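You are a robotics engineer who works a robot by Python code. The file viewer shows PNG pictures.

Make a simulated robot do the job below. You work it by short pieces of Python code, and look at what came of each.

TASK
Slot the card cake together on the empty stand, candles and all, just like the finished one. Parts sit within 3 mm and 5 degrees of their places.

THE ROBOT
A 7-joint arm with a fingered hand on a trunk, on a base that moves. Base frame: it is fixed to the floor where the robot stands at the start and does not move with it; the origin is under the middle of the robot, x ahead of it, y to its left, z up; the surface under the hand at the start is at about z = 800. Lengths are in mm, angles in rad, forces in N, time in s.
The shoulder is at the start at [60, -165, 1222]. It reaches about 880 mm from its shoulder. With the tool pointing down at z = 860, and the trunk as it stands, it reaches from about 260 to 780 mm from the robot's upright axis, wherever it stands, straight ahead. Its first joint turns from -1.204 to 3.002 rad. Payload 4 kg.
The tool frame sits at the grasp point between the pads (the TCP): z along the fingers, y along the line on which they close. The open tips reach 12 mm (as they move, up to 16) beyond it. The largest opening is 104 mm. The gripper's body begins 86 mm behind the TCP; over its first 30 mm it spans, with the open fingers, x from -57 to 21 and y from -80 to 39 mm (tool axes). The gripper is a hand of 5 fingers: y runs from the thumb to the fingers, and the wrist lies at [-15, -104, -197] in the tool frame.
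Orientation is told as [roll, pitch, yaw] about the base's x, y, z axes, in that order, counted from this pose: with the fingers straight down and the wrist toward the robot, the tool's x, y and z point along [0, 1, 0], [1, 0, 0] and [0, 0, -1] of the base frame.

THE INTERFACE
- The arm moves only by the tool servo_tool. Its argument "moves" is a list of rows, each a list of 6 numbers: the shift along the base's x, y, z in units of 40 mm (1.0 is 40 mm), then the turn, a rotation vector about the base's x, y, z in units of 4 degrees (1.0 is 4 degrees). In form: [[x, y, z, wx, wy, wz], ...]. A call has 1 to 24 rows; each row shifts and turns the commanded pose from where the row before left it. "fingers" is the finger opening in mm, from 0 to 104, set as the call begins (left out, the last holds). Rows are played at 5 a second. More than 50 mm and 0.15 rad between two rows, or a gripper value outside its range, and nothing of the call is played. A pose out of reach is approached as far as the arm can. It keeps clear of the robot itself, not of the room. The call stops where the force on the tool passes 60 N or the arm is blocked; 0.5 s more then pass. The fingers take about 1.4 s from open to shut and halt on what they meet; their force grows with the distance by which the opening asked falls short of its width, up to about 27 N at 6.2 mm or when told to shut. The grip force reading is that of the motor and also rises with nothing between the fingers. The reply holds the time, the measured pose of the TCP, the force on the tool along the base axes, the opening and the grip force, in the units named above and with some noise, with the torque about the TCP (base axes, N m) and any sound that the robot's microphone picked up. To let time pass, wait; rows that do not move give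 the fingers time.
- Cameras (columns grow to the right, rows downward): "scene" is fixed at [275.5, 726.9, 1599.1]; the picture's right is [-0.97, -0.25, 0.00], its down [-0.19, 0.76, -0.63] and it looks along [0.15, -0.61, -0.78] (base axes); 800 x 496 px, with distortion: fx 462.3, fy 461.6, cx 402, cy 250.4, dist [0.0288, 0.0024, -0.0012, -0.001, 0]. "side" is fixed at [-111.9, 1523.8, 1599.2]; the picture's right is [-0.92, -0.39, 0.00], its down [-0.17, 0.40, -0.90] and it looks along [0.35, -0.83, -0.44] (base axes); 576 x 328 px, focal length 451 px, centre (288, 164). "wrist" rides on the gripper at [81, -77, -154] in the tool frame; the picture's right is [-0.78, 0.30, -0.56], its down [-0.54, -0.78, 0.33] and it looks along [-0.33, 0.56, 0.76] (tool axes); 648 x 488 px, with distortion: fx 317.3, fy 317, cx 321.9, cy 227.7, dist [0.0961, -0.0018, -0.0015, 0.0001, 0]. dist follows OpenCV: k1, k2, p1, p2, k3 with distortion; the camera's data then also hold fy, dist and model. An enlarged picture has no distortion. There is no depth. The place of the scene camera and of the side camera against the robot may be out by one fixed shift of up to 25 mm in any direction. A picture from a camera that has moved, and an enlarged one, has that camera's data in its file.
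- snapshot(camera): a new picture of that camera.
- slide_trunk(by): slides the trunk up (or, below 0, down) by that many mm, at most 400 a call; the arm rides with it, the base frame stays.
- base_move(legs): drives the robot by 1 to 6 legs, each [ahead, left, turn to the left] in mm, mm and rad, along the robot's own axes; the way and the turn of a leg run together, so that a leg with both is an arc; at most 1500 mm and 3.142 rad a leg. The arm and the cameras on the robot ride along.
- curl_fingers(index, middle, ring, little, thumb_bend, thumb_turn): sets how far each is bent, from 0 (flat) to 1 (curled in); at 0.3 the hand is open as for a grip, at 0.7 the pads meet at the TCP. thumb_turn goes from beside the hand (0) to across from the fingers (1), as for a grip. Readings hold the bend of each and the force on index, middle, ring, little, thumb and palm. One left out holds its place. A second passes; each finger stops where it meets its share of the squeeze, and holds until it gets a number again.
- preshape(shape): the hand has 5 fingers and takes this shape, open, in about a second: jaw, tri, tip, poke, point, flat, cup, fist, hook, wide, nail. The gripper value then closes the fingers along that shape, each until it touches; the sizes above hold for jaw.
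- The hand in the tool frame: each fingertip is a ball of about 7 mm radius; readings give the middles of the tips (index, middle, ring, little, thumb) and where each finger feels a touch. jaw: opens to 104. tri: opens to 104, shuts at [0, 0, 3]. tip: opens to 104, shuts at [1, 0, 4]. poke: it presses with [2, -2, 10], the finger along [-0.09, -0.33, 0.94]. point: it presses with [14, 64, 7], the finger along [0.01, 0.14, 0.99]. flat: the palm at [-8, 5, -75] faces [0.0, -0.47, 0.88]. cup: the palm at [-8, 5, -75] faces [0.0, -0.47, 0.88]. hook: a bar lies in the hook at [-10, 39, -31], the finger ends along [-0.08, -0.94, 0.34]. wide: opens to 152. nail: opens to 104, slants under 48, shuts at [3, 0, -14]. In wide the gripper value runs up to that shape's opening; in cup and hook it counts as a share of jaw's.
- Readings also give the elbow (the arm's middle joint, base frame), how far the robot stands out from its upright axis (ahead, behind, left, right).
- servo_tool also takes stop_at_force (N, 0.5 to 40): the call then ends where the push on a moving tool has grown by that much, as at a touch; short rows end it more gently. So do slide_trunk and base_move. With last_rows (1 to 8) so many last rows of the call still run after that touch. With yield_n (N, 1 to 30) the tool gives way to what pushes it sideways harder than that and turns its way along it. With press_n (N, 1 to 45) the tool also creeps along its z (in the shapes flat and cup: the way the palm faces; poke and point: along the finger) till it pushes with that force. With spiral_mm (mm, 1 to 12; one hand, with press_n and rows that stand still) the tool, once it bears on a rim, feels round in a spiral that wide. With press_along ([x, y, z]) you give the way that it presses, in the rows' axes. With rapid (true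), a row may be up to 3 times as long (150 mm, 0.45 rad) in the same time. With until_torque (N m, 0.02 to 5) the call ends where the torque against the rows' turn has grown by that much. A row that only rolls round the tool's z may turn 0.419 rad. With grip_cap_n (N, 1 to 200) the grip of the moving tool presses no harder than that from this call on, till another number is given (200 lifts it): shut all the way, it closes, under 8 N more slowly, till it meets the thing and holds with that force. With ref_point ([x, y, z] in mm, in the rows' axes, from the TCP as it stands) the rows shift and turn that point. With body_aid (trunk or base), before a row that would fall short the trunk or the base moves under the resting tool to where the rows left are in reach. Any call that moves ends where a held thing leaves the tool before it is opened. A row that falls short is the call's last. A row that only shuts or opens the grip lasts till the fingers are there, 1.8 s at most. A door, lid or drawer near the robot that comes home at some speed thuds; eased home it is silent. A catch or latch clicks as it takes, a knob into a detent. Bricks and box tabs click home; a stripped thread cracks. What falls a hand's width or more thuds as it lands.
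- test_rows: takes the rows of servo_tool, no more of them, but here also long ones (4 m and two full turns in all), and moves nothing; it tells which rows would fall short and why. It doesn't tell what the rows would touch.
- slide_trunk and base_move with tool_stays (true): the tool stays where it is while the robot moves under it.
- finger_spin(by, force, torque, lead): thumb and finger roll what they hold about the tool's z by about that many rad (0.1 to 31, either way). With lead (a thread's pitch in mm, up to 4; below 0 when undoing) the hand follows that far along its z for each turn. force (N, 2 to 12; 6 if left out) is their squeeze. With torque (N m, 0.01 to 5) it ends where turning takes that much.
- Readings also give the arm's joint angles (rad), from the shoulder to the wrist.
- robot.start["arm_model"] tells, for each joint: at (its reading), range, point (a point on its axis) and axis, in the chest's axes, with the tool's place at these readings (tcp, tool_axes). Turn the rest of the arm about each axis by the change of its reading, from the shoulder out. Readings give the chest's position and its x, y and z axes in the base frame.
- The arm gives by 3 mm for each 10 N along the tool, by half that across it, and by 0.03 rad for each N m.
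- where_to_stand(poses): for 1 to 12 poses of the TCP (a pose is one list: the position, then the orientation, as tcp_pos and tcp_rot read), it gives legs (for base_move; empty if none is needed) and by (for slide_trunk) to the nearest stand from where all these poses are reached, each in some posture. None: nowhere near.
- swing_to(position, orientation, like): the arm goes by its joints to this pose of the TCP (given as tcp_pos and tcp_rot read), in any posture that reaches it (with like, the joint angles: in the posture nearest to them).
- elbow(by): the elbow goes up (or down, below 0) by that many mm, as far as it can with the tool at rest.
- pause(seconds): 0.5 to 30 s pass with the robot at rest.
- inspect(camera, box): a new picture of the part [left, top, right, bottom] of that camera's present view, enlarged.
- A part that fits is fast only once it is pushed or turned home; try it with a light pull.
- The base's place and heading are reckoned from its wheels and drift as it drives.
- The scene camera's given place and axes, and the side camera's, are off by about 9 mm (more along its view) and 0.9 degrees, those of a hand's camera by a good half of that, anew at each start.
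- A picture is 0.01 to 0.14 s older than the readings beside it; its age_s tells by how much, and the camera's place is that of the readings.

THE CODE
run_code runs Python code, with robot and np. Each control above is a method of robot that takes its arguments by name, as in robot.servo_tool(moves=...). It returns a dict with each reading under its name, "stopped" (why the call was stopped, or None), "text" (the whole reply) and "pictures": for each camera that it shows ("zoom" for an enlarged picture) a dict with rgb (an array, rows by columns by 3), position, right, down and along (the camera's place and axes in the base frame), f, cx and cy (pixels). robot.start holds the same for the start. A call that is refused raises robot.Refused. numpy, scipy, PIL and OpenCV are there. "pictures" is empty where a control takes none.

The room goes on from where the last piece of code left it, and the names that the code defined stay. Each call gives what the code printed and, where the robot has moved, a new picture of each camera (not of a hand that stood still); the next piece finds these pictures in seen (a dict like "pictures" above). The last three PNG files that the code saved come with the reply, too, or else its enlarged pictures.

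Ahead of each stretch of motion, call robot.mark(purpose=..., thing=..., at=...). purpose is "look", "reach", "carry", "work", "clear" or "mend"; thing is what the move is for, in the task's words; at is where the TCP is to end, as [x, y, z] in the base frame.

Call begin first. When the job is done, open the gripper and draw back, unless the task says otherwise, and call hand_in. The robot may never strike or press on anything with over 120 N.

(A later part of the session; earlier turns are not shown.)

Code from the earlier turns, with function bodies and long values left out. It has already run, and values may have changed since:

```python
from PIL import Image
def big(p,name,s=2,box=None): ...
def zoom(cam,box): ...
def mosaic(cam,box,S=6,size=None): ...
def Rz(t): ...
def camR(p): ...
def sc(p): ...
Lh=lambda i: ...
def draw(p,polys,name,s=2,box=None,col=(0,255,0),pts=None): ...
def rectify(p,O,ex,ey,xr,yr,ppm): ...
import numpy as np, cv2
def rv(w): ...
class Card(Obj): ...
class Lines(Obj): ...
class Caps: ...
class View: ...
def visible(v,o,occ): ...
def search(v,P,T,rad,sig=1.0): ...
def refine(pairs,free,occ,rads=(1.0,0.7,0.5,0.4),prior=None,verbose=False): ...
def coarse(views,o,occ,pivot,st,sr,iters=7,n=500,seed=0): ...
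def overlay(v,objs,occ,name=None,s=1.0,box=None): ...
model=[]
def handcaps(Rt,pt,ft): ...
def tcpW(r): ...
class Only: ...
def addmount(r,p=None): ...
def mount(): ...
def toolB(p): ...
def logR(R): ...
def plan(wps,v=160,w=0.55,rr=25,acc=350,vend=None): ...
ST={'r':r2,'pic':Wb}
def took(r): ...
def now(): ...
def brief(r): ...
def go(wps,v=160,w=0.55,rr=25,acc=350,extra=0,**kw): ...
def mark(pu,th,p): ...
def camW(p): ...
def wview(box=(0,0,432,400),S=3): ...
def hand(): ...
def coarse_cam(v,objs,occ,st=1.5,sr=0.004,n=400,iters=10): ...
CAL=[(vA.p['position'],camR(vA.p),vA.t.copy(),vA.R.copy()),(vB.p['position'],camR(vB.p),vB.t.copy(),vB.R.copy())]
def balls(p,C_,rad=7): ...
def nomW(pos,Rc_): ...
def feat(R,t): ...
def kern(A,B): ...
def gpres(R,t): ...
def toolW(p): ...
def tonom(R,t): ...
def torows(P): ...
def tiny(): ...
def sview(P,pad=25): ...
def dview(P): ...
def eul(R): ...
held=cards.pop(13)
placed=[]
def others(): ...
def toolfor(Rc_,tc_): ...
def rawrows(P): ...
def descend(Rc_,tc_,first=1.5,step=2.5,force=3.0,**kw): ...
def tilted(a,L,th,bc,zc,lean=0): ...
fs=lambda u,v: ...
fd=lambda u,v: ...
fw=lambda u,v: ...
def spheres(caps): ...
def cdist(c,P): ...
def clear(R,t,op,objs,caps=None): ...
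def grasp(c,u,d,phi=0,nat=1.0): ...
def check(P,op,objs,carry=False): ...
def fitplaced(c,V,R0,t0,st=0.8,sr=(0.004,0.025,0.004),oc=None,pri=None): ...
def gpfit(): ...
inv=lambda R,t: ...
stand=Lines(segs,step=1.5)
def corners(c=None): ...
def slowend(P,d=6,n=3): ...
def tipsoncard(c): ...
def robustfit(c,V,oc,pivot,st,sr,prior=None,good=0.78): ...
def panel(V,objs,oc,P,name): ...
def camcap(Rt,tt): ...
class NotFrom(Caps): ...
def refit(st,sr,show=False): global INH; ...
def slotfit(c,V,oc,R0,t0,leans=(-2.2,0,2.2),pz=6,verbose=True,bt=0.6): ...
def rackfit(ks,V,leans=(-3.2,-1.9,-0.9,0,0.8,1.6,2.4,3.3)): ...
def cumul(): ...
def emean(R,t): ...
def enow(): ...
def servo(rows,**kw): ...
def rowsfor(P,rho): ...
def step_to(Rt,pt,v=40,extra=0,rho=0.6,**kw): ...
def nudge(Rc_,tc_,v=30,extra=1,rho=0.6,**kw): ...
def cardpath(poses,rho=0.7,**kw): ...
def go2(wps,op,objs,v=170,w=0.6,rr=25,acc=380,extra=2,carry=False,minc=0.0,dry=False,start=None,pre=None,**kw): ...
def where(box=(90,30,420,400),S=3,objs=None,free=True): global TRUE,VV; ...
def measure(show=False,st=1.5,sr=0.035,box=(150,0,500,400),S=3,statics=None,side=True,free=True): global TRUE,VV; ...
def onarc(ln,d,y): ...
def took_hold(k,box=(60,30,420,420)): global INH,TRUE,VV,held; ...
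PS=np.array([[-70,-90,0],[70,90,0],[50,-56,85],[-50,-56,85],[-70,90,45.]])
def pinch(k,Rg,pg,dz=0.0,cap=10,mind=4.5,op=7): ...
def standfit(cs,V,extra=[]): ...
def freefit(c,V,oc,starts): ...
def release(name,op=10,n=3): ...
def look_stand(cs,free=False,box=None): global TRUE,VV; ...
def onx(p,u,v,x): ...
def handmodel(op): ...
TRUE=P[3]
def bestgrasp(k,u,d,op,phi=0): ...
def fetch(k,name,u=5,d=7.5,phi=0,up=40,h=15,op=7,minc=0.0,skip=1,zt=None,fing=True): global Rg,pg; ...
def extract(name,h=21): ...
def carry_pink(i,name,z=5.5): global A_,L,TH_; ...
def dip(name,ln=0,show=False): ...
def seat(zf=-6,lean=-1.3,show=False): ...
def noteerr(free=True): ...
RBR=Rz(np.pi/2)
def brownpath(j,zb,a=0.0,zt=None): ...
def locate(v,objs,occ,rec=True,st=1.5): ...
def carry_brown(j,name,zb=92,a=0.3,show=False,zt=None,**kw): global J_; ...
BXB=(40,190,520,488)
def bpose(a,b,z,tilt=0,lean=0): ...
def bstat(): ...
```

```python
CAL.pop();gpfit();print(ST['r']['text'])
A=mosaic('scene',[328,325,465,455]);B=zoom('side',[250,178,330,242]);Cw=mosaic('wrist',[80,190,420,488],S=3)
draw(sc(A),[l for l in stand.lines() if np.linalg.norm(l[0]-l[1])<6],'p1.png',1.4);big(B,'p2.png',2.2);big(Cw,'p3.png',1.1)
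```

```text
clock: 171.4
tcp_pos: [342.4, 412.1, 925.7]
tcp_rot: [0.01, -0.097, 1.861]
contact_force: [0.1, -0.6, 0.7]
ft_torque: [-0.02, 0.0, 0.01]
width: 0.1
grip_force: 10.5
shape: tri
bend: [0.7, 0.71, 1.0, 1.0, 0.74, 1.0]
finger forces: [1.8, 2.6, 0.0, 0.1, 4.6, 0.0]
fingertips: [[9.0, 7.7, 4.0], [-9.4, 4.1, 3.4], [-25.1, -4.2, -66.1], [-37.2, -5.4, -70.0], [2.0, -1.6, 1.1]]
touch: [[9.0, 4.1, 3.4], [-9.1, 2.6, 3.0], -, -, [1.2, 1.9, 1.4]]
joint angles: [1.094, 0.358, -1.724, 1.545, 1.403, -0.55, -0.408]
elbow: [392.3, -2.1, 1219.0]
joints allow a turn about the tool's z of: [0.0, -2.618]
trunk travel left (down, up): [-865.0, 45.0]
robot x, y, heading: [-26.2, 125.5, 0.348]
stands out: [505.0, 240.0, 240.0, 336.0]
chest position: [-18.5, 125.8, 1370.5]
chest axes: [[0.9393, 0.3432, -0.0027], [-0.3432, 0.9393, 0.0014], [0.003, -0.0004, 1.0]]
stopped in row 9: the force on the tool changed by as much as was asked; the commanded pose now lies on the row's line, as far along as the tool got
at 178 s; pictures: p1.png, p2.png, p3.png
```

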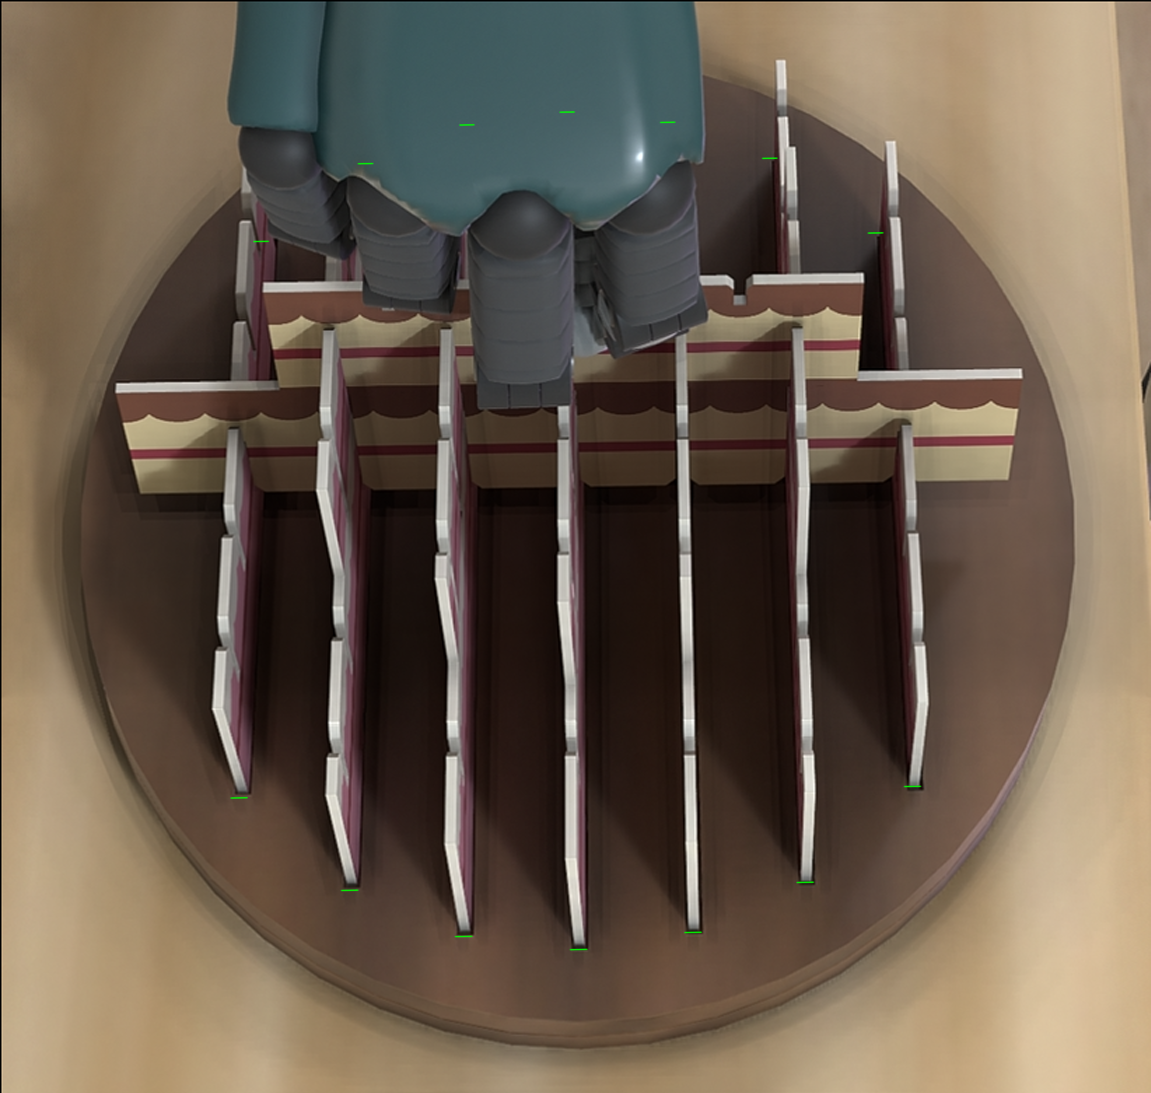

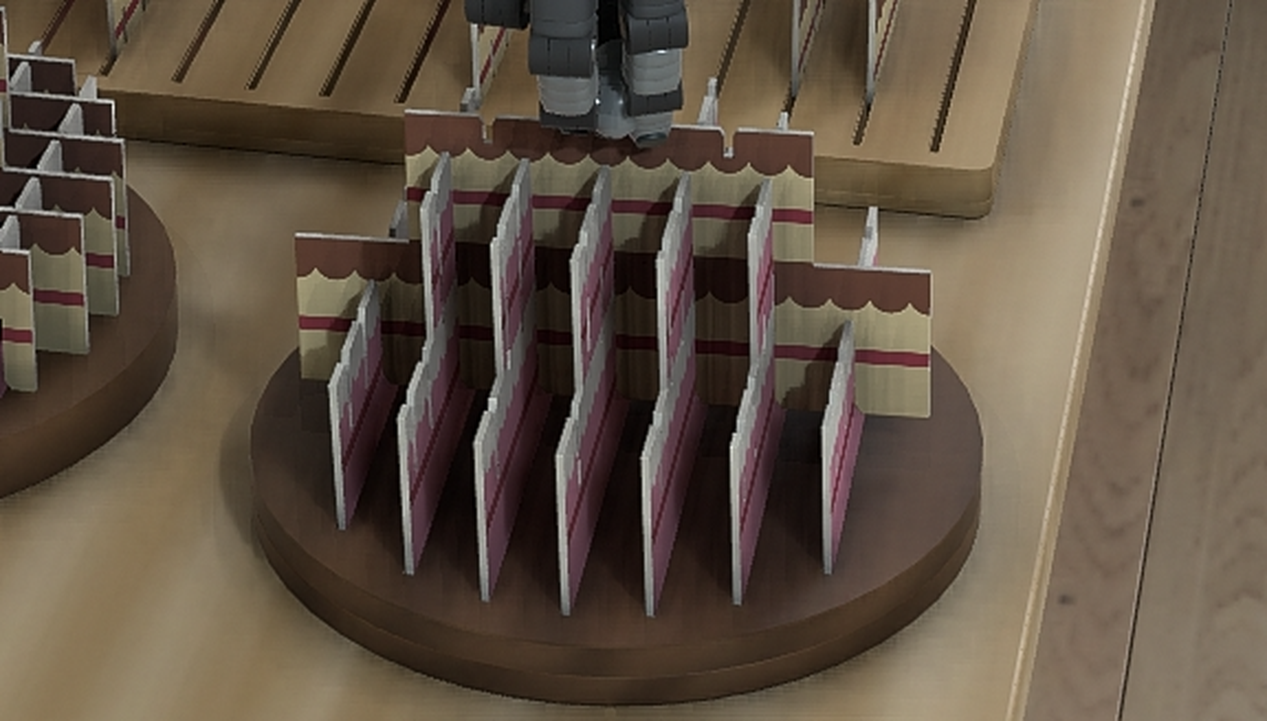

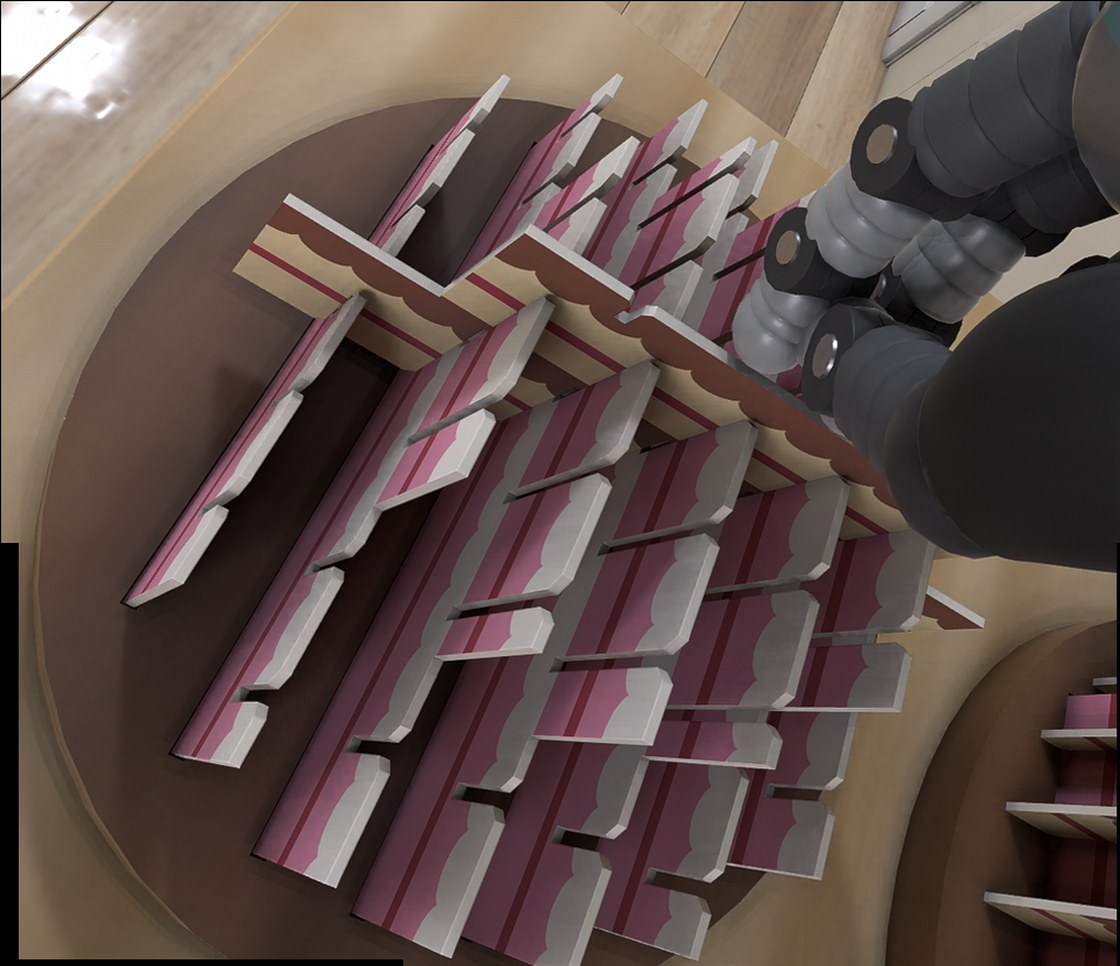

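```python
import inspect as _ins
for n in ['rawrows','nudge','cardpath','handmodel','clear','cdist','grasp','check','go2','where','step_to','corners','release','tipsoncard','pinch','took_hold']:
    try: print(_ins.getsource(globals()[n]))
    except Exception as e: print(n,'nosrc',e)
print(vars(stand).keys(), vars(held).keys(), [m for m in dir(View) if not m.startswith('__')],[m for m in dir(Card) if not m.startswith('__')])
print(stand.R,stand.t,len(stand.X),stand.X.min(0),stand.X.max(0))
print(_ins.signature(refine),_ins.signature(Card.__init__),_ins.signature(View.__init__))
print(np.array(ST['r']['fingertips']))
```

```text
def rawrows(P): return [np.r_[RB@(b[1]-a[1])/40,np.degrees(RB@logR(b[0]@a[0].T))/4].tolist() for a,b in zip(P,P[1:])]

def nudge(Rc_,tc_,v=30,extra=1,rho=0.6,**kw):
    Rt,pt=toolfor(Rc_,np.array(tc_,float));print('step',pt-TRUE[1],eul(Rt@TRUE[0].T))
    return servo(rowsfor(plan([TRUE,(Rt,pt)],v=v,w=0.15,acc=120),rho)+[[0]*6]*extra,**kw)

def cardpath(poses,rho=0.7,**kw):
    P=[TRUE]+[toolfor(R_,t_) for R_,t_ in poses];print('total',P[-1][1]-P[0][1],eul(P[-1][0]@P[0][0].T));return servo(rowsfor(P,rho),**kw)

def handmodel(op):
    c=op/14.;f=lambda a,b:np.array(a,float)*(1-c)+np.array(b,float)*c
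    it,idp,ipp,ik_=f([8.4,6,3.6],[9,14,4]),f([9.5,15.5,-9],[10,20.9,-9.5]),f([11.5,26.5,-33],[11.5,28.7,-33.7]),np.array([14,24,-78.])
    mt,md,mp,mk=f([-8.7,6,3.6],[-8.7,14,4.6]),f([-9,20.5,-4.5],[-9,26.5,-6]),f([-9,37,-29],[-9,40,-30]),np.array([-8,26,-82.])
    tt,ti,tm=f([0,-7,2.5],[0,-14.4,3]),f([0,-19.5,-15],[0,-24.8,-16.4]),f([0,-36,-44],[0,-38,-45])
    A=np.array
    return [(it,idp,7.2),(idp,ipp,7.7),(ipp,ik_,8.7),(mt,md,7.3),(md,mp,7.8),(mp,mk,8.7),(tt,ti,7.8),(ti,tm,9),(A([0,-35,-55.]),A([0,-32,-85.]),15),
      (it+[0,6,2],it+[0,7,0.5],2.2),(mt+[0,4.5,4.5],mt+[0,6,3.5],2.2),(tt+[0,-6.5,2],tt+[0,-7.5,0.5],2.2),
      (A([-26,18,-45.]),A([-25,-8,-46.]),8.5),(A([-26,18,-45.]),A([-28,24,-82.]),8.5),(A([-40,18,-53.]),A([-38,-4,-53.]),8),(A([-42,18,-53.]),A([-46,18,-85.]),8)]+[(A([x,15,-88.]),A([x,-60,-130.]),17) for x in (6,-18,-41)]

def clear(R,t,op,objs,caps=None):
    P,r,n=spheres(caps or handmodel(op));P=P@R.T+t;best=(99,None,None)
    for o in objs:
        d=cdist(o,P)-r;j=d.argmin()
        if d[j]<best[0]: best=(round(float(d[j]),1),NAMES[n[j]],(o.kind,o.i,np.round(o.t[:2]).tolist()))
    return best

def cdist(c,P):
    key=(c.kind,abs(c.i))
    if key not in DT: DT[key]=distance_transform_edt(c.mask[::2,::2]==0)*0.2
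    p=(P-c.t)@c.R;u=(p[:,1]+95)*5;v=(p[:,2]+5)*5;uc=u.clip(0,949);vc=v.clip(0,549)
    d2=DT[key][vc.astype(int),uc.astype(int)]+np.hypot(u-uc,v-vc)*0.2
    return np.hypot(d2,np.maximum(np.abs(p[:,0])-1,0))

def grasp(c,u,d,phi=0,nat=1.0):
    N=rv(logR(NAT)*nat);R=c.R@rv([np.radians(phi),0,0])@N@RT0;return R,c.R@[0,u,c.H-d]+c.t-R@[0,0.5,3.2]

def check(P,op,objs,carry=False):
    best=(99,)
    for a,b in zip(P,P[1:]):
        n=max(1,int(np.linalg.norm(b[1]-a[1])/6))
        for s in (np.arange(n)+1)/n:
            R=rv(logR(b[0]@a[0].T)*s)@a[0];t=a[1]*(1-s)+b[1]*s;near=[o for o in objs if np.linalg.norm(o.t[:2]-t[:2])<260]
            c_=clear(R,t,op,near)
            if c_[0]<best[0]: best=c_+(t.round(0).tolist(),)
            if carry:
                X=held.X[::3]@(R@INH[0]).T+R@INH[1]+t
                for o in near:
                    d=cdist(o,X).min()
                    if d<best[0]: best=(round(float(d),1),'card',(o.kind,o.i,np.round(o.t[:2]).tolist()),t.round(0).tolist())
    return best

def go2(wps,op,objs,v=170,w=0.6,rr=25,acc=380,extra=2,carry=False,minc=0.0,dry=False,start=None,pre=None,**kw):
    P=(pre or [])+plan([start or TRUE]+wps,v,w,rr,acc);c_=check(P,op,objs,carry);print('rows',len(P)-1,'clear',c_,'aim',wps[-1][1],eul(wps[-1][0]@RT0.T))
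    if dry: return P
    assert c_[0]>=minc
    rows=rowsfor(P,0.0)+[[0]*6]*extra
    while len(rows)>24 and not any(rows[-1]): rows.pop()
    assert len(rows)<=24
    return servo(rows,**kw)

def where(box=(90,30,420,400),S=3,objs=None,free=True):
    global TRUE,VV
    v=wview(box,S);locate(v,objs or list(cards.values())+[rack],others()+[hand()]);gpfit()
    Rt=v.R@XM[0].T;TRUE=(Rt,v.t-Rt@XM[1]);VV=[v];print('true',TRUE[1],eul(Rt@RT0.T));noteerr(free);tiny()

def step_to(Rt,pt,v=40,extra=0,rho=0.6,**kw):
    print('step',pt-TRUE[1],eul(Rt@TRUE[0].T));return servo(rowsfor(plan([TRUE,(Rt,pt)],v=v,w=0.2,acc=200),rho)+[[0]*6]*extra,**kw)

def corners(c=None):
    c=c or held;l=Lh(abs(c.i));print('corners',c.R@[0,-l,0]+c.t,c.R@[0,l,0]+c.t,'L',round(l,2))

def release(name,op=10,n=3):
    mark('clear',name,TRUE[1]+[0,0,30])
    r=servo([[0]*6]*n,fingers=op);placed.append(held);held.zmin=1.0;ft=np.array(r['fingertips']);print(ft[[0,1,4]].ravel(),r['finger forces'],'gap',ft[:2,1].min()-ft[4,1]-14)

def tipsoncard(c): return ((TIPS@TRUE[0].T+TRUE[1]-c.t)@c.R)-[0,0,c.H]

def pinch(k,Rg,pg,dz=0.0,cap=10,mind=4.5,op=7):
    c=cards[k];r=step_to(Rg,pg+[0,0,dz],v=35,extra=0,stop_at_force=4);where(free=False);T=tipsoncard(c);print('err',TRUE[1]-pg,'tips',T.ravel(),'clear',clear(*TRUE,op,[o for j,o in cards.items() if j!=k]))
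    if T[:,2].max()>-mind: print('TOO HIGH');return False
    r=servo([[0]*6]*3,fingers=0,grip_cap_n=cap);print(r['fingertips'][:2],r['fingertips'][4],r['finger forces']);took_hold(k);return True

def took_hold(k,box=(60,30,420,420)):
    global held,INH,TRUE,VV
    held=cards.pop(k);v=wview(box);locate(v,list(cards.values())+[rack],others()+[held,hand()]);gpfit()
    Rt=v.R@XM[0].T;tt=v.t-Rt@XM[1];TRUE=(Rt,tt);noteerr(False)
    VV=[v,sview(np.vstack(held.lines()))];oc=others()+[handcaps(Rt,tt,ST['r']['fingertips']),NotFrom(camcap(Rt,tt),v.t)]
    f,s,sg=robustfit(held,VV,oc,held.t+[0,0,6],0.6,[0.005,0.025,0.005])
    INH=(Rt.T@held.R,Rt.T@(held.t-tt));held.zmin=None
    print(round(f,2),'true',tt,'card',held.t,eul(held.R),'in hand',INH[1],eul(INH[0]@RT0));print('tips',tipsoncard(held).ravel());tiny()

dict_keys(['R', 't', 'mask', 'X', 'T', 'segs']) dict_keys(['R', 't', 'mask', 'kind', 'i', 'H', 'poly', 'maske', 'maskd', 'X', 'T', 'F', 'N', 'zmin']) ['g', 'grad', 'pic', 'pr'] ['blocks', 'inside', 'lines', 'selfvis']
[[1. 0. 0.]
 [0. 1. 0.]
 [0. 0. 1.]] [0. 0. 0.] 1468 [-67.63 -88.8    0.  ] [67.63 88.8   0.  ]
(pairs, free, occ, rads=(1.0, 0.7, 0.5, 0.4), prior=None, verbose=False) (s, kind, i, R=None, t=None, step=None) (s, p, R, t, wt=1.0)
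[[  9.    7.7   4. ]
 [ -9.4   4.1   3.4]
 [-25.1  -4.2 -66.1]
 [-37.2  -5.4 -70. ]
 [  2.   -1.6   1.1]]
at 178 s; pictures: none, as the robot has not moved
```

```python
p1=mosaic('wrist',[0,100,648,488],S=2)
Image.fromarray(p1['rgb']).save('w60.png')
vs=sview(PS);vd=dview(PS)
Image.fromarray(vs.p['rgb']).save('s60.png');Image.fromarray(vd.p['rgb']).save('d60.png')
print(p1['rgb'].shape,vs.p['rgb'].shape,vd.p['rgb'].shape, PS)
```

```text
(770, 1271, 3) (727, 800, 3) (328, 576, 3) [[-70. -90.   0.]
 [ 70.  90.   0.]
 [ 50. -56.  85.]
 [-50. -56.  85.]
 [-70.  90.  45.]]
at 178 s; pictures: w60.png, s60.png, d60.png
```

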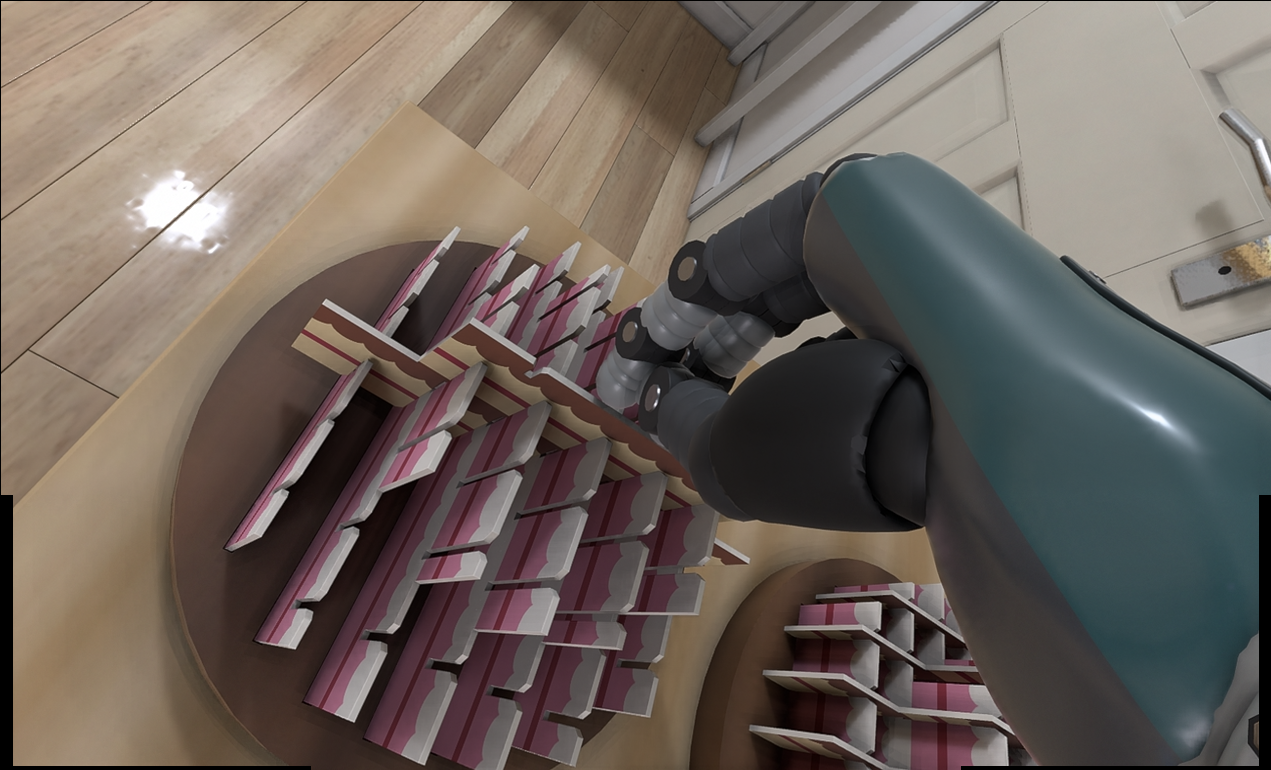

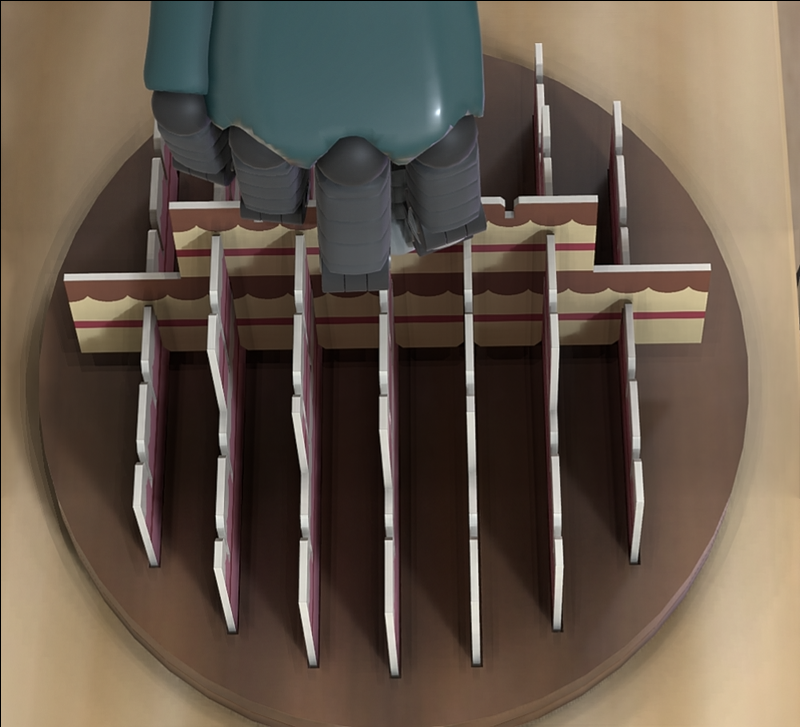

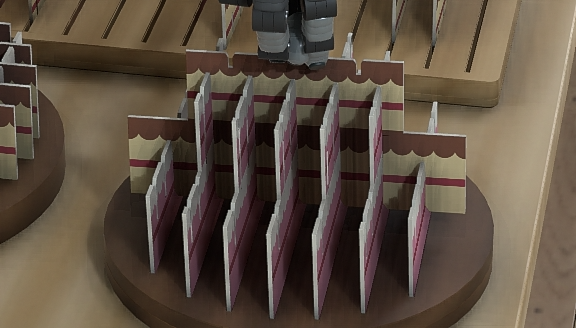

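```python
o=placed[0];m=visible(vs,o,others())
P=o.X[m]@o.R.T+o.t;T=o.T[m]@o.R.T
r_=search(vs,P,T,1.0)
print(type(r_),len(r_),[getattr(x,'shape',x) for x in r_]); print([x[:3] for x in r_])
r2=vs.pr(P,T);print([x.shape for x in r2],[x[:3] for x in r2])
import dis
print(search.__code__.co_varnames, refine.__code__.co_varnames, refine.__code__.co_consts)
for c in placed: print(c.kind,c.i,c.pos,c.t,eul(c.R),c.zmin)
print(held.t,eul(held.R),held.zmin)
```

```text
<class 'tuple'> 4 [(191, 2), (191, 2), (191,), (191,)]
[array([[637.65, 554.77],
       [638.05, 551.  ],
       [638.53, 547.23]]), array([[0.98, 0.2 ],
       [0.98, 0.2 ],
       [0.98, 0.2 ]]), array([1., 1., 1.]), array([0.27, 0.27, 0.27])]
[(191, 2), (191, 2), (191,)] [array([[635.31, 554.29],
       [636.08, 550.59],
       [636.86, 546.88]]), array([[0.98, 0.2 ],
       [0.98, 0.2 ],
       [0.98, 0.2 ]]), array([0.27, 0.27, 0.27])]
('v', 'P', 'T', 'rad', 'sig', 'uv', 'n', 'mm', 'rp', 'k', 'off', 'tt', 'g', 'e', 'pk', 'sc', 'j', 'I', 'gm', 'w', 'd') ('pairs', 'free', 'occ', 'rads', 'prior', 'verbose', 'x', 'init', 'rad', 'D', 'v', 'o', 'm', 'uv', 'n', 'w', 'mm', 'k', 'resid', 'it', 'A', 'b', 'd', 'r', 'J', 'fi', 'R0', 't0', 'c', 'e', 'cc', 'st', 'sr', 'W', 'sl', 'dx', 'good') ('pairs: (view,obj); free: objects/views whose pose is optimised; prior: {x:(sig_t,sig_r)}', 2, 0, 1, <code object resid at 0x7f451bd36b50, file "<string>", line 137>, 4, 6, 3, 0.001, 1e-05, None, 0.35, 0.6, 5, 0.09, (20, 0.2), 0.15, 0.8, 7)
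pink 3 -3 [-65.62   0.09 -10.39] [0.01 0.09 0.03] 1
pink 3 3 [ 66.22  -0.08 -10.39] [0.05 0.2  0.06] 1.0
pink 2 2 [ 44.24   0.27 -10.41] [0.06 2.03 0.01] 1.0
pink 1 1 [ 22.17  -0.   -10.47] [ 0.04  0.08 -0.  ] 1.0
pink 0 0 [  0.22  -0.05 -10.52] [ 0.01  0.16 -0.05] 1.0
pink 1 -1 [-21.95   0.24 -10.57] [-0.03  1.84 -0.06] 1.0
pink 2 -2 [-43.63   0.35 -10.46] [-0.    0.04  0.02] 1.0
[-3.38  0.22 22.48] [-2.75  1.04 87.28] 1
at 178 s; pictures: none, as the robot has not moved
```

```python
from scipy.optimize import least_squares
def bundle(setp,x0,pairs,occf,rads=(1.5,1.0,0.7,0.5,0.4),pri=None,maxn=400):
    """setp(x) sets poses; pairs (view,obj); pri = sigmas about x0"""
    x=np.array(x0,float);x0=x.copy()
    for rad in rads:
        setp(x);occ=occf();D=[]
        for v,o in pairs:
            m=visible(v,o,occ)
            if m.sum()<3: continue
            X,T=o.X[m],o.T[m]
            if len(X)>maxn: k=np.linspace(0,len(X)-1,maxn).astype(int);X,T=X[k],T[k]
            uv,n,w,mm=search(v,X@o.R.T+o.t,T@o.R.T,rad);k=w>0
            D.append((v,o,X[k],uv[k],n[k],w[k]*getattr(v,'wt',1),mm[k],len(X)))
        def f(x):
            setp(x);r=[((v.pr(X@o.R.T+o.t)-uv)*n).sum(1)*mm*np.sqrt(w) for v,o,X,uv,n,w,mm,N in D]
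            return np.concatenate(r)
        for it in range(3):
            r=f(x);J=np.stack([(f(x+np.eye(len(x))[i]*1e-4)-r)/1e-4 for i in range(len(x))],1)
            W=1/(1+(r/(0.35*rad))**2);A=J.T@(J*W[:,None])/0.3**2/3;b=J.T@(W*r)/0.3**2/3
            if pri is not None: A=A+np.diag(1/np.array(pri,float)**2);b=b+(x-x0)/np.array(pri,float)**2
            x=x-np.linalg.solve(A+1e-9*np.eye(len(x)),b)
    setp(x);good=[]
    for v,o,X,uv,n,w,mm,N in D: good.append(((np.abs(((v.pr(X@o.R.T+o.t)-uv)*n).sum(1)*mm)<0.25).sum(),N))
    return x,sum(g[0] for g in good)/sum(g[1] for g in good),good,np.sqrt(np.diag(np.linalg.inv(A)))
pinks=[c for c in placed if c.kind=='pink']
def setstand(x,lean=None,db=None):
    R=Rz(np.radians(x[2]));t=np.array([x[0],x[1],0.]);stand.R,stand.t=R,t
    for n,c in enumerate(pinks):
        l=np.radians(lean[n]) if lean is not None else 0
        c.R=R@rv([0,l,0]);c.t=R@[22*c.pos-l*3,db[n] if db is not None else 0,-10.5]+t
OLD={c:(c.R.copy(),c.t.copy()) for c in placed+[held,stand]}
ft=ST['r']['fingertips']
hc=handcaps(*now(),ft)
print(now()[1])
vd.wt=0.5
best=[]
for a0 in (-4,-2.5,-1):
  for y0 in (-3,-2,-1):
    x,f,g,s=bundle(lambda x:setstand(x),[a0,0,y0],[(v,o) for v in (vs,vd) for o in [stand]+pinks],lambda:pinks+[held,hc]+model,rads=(1.5,1.0,0.6,0.4),maxn=120)
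    print(a0,y0,x,round(f,2));best.append((f,x))
```

```text
[ -1.18  -0.34 106.45]
-4 -3 [-3.61  0.23 -2.9 ] 0.34
-4 -2 [-3.6  -0.8  -1.81] 0.33
-4 -1 [-3.43  0.35 -0.9 ] 0.37
-2.5 -3 [-2.14 -1.36 -2.56] 0.33
-2.5 -2 [-2.05 -0.66 -1.86] 0.39
-2.5 -1 [-2.03 -1.09 -0.99] 0.34
-1 -3 [-0.71 -0.21 -2.53] 0.38
-1 -2 [-0.82  0.31 -1.86] 0.35
-1 -1 [-0.92  0.15 -0.92] 0.39
at 178 s; pictures: none, as the robot has not moved
```

```python
def gscore(v,X,T,blur=0.3):
    uv,nn,mm=v.pr(X,T);sig=float(np.clip(np.round(blur/np.median(mm)),1,8));return np.minimum(v.g(uv,nn,sig)/0.06,1).mean()
setstand([0,0,0]);occ=pinks+[held,hc]+model
XT={}
for v in (vs,vd):
    X=[];T=[]
    for o in [stand]+pinks:
        m=visible(v,o,occ);X.append(o.X[m]@o.R.T+o.t);T.append(o.T[m]@o.R.T)
    X=np.vstack(X);T=np.vstack(T);k=np.linspace(0,len(X)-1,900).astype(int);XT[v]=(X[k],T[k])
res_=[]
for a in np.arange(-6,2.1,0.5):
  for b in np.arange(-4,4.1,1):
    for y in np.arange(-4,2.1,0.4):
        R=Rz(np.radians(y));res_.append((gscore(vs,XT[vs][0]@R.T+[a,b,0],XT[vs][1]@R.T),gscore(vd,XT[vd][0]@R.T+[a,b,0],XT[vd][1]@R.T),a,b,y))
res_=np.array(res_)
for k in (0,1): print(res_[np.argsort(-res_[:,k])[:6]])
bb=res_[np.argmax(res_[:,0]+0.5*res_[:,1])];print(bb)
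setstand(bb[2:])
Image.fromarray(overlay(vs,[stand]+pinks,occ,None,1.5)).save('s61.png')
Image.fromarray(overlay(vd,[stand]+pinks,occ,None,2)).save('d61.png')
```

```text
[[ 0.69  0.78 -1.    0.   -0.8 ]
 [ 0.69  0.77  0.   -1.   -0.4 ]
 [ 0.69  0.76 -1.    0.   -1.2 ]
 [ 0.69  0.78 -0.5   0.   -0.  ]
 [ 0.69  0.79  1.   -2.    0.4 ]
 [ 0.69  0.75 -1.   -1.   -1.2 ]]
[[ 0.64  0.81 -0.5   4.   -0.4 ]
 [ 0.65  0.8   1.    3.    1.2 ]
 [ 0.65  0.8   1.5   1.    1.2 ]
 [ 0.64  0.8   1.5   2.    1.6 ]
 [ 0.67  0.8   1.    1.    0.8 ]
 [ 0.63  0.8   1.5   3.    1.6 ]]
[ 0.69  0.78 -1.    0.   -0.8 ]
at 178 s; pictures: s61.png, d61.png
```

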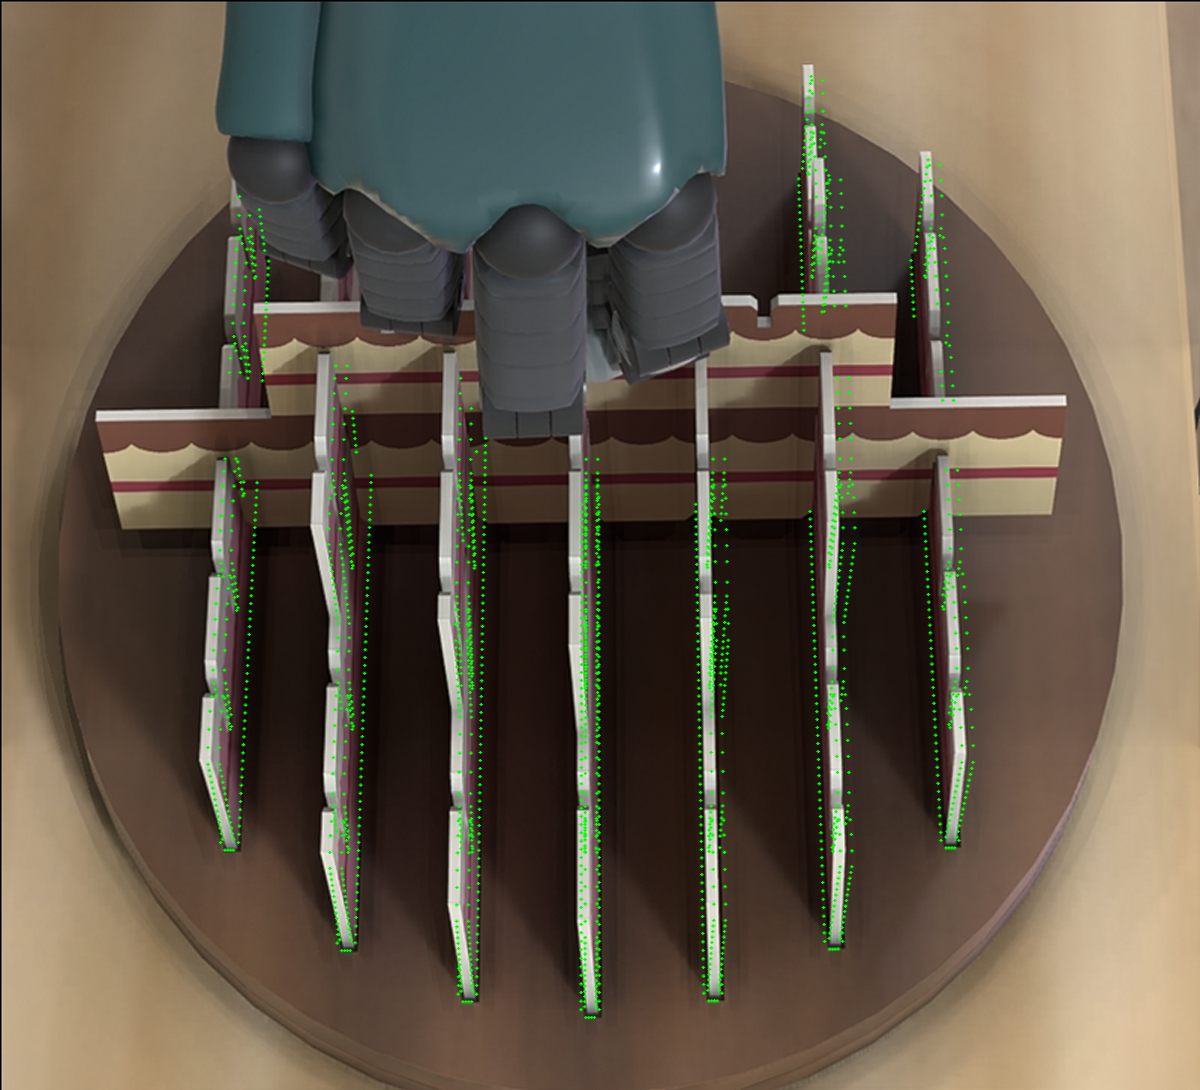

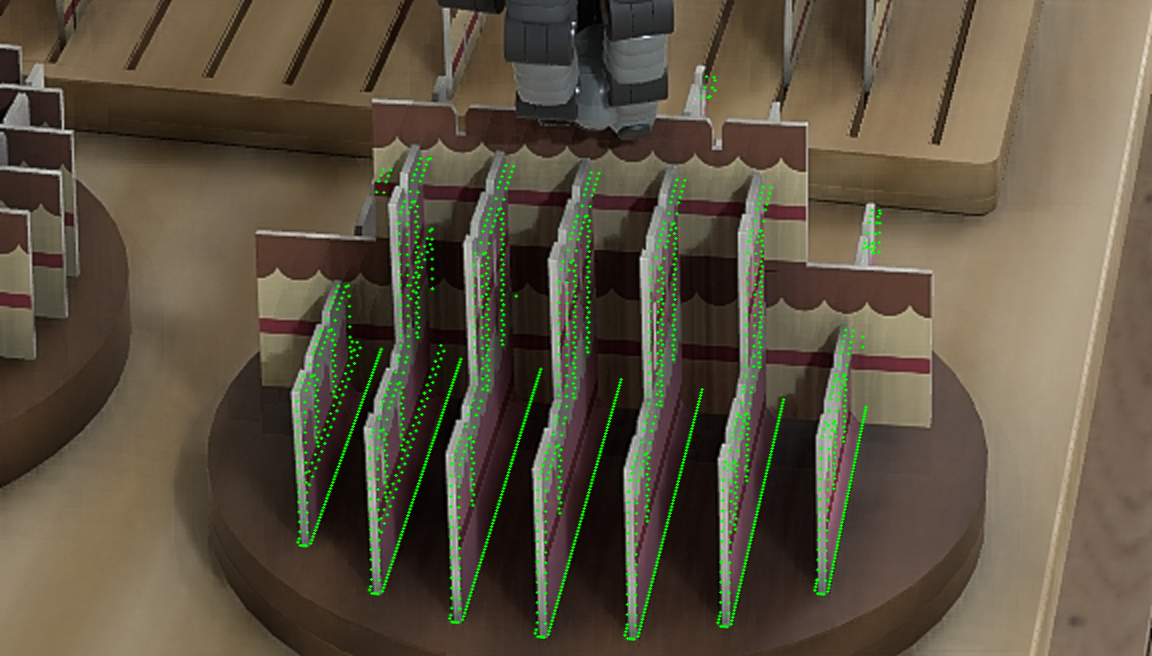

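```python
for st_ in ([0,0,0],[0.5,0,0.5],[1,0,0.8],[1.5,0,1.2]):
    x,f,g,s=bundle(lambda x:setstand(x),st_,[(v,o) for v in (vs,vd) for o in [stand]+pinks],lambda:pinks+[held,hc]+model,rads=(1.0,0.6,0.4),maxn=120)
    print(st_,x,round(f,2))
setstand([0,0,0])
Image.fromarray(overlay(vs,[stand]+pinks,occ,None,1.5)).save('s62.png')
```

```text
[0, 0, 0] [-0.01  0.   -0.06] 0.38
[0.5, 0, 0.5] [ 0.5  -0.28  0.45] 0.38
[1, 0, 0.8] [0.89 0.23 0.64] 0.38
[1.5, 0, 1.2] [ 1.33 -0.3   0.93] 0.36
at 178 s; pictures: s62.png
```

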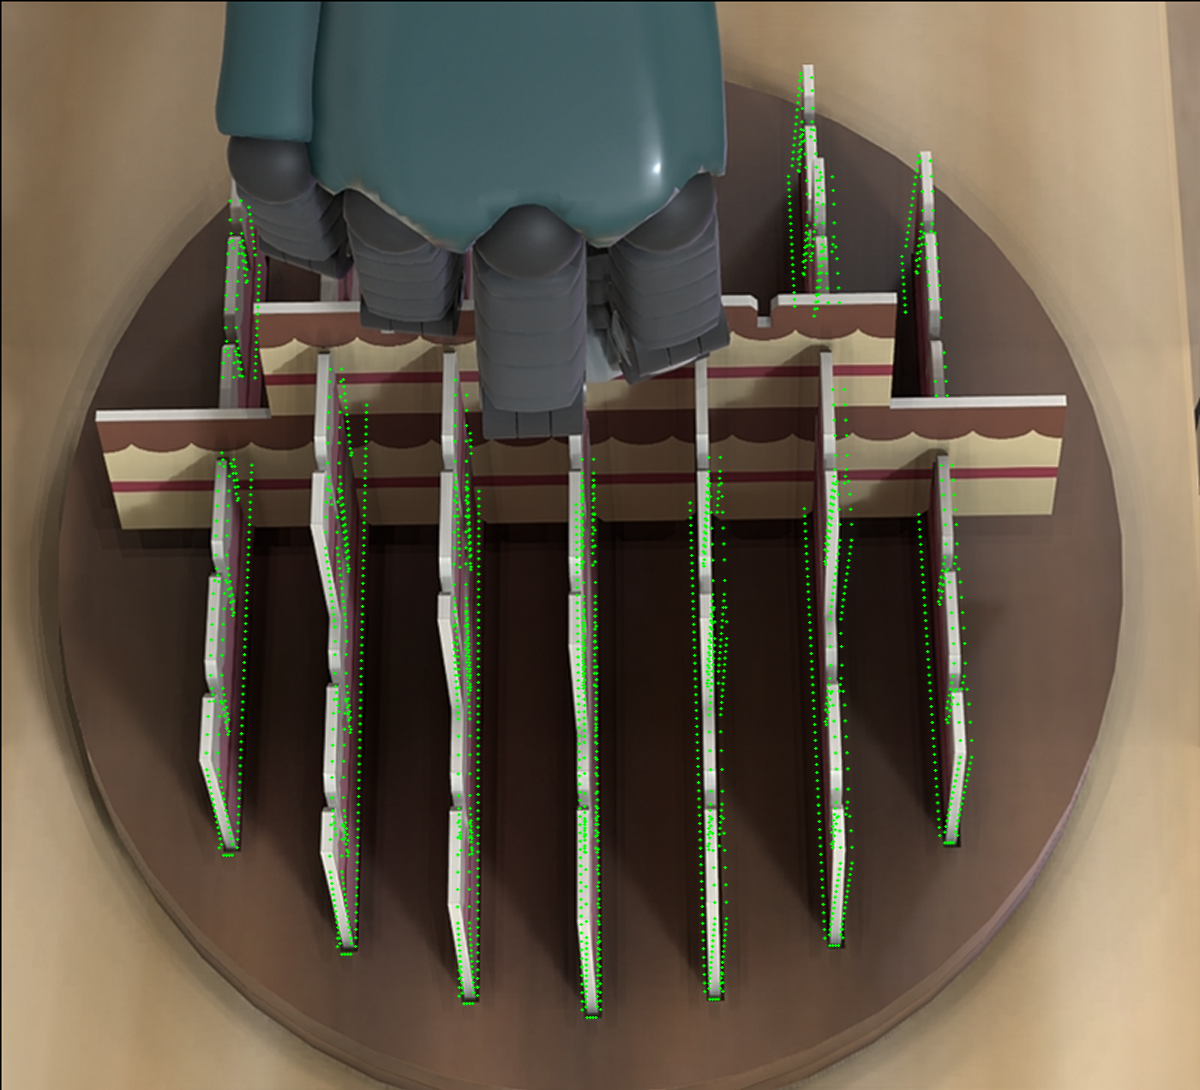

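```python
out=[]
for st_ in ([-3,0,-2,2],[-2.5,0,-1.5,2],[-3.5,0,-2.5,2.5],[-2,0,-1.5,1],[-3,-1,-2,1]):
    x,f,g,s=bundle(lambda x:setstand(x,lean=[x[3]]*7),st_,[(v,o) for v in (vs,vd) for o in [stand]+pinks],lambda:pinks+[held,hc]+model,rads=(1.2,0.8,0.6,0.4),maxn=120)
    print(st_,x,round(f,2));out.append((f,x))
x=max(out,key=lambda o:o[0])[1];setstand(x,lean=[x[3]]*7)
Image.fromarray(overlay(vs,[stand]+pinks,occ,None,1.5)).save('s63.png')
```

```text
[-3, 0, -2, 2] [-2.65 -0.89 -1.64  2.31] 0.42
[-2.5, 0, -1.5, 2] [-1.85 -1.24 -1.05  2.15] 0.52
[-3.5, 0, -2.5, 2.5] [-3.05 -0.79 -1.89  2.54] 0.41
[-2, 0, -1.5, 1] [-1.46 -0.32 -1.25  0.74] 0.39
[-3, -1, -2, 1] [-2.56 -1.72 -2.08  0.63] 0.37
at 178 s; pictures: s63.png
```

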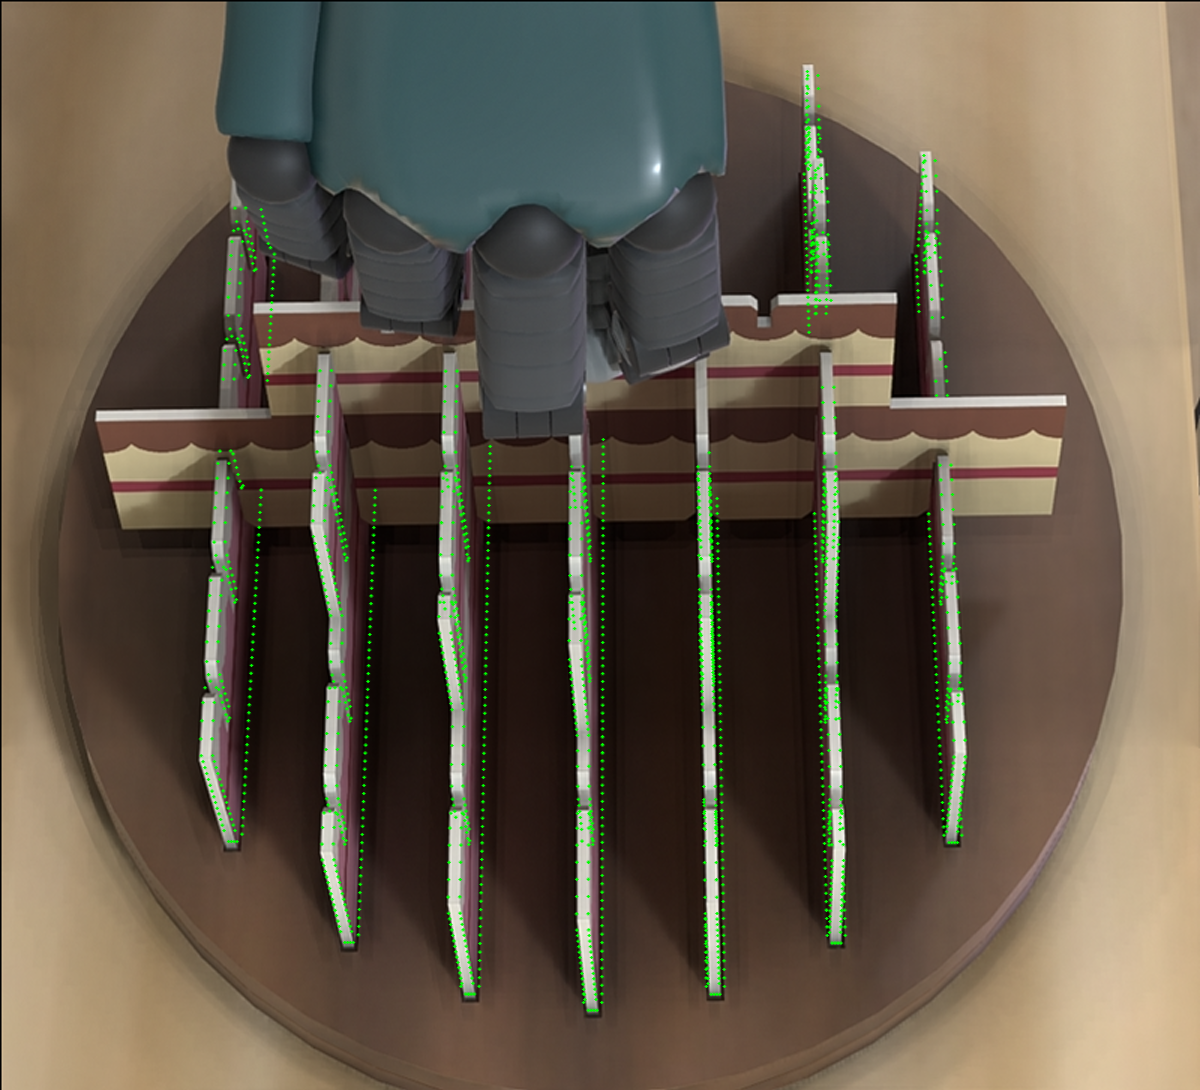

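```python
ps=mosaic('scene',None or [0,0,1,1]) if False else None
Pbig=np.array([[-115,-115,0],[115,115,0],[-115,115,-22],[115,-115,0],[0,-56,90]],float)
vs2=sview(Pbig);print(vs2.p['rgb'].shape)
im=rectify(sc(vs2.p),np.zeros(3),np.array([1.,0,0]),np.array([0,1.,0]),(-120,120),(-120,120),5)
im=np.asarray(im);print(im.shape,im.dtype)
g=(255*(im/255.)**0.6).astype(np.uint8).copy()
import cv2
for i in range(-3,4):
    L=Lh(abs(i))+0.8
    for s_ in (-1,1):
        cv2.circle(g,(int(round((22*i+120)*5)),int(round((s_*L+120)*5))),2,(0,255,0),-1)
Image.fromarray(g).save('r64.png')
```

```text
(875, 946, 3)
(1200, 1200, 3) uint8
at 178 s; pictures: r64.png
```

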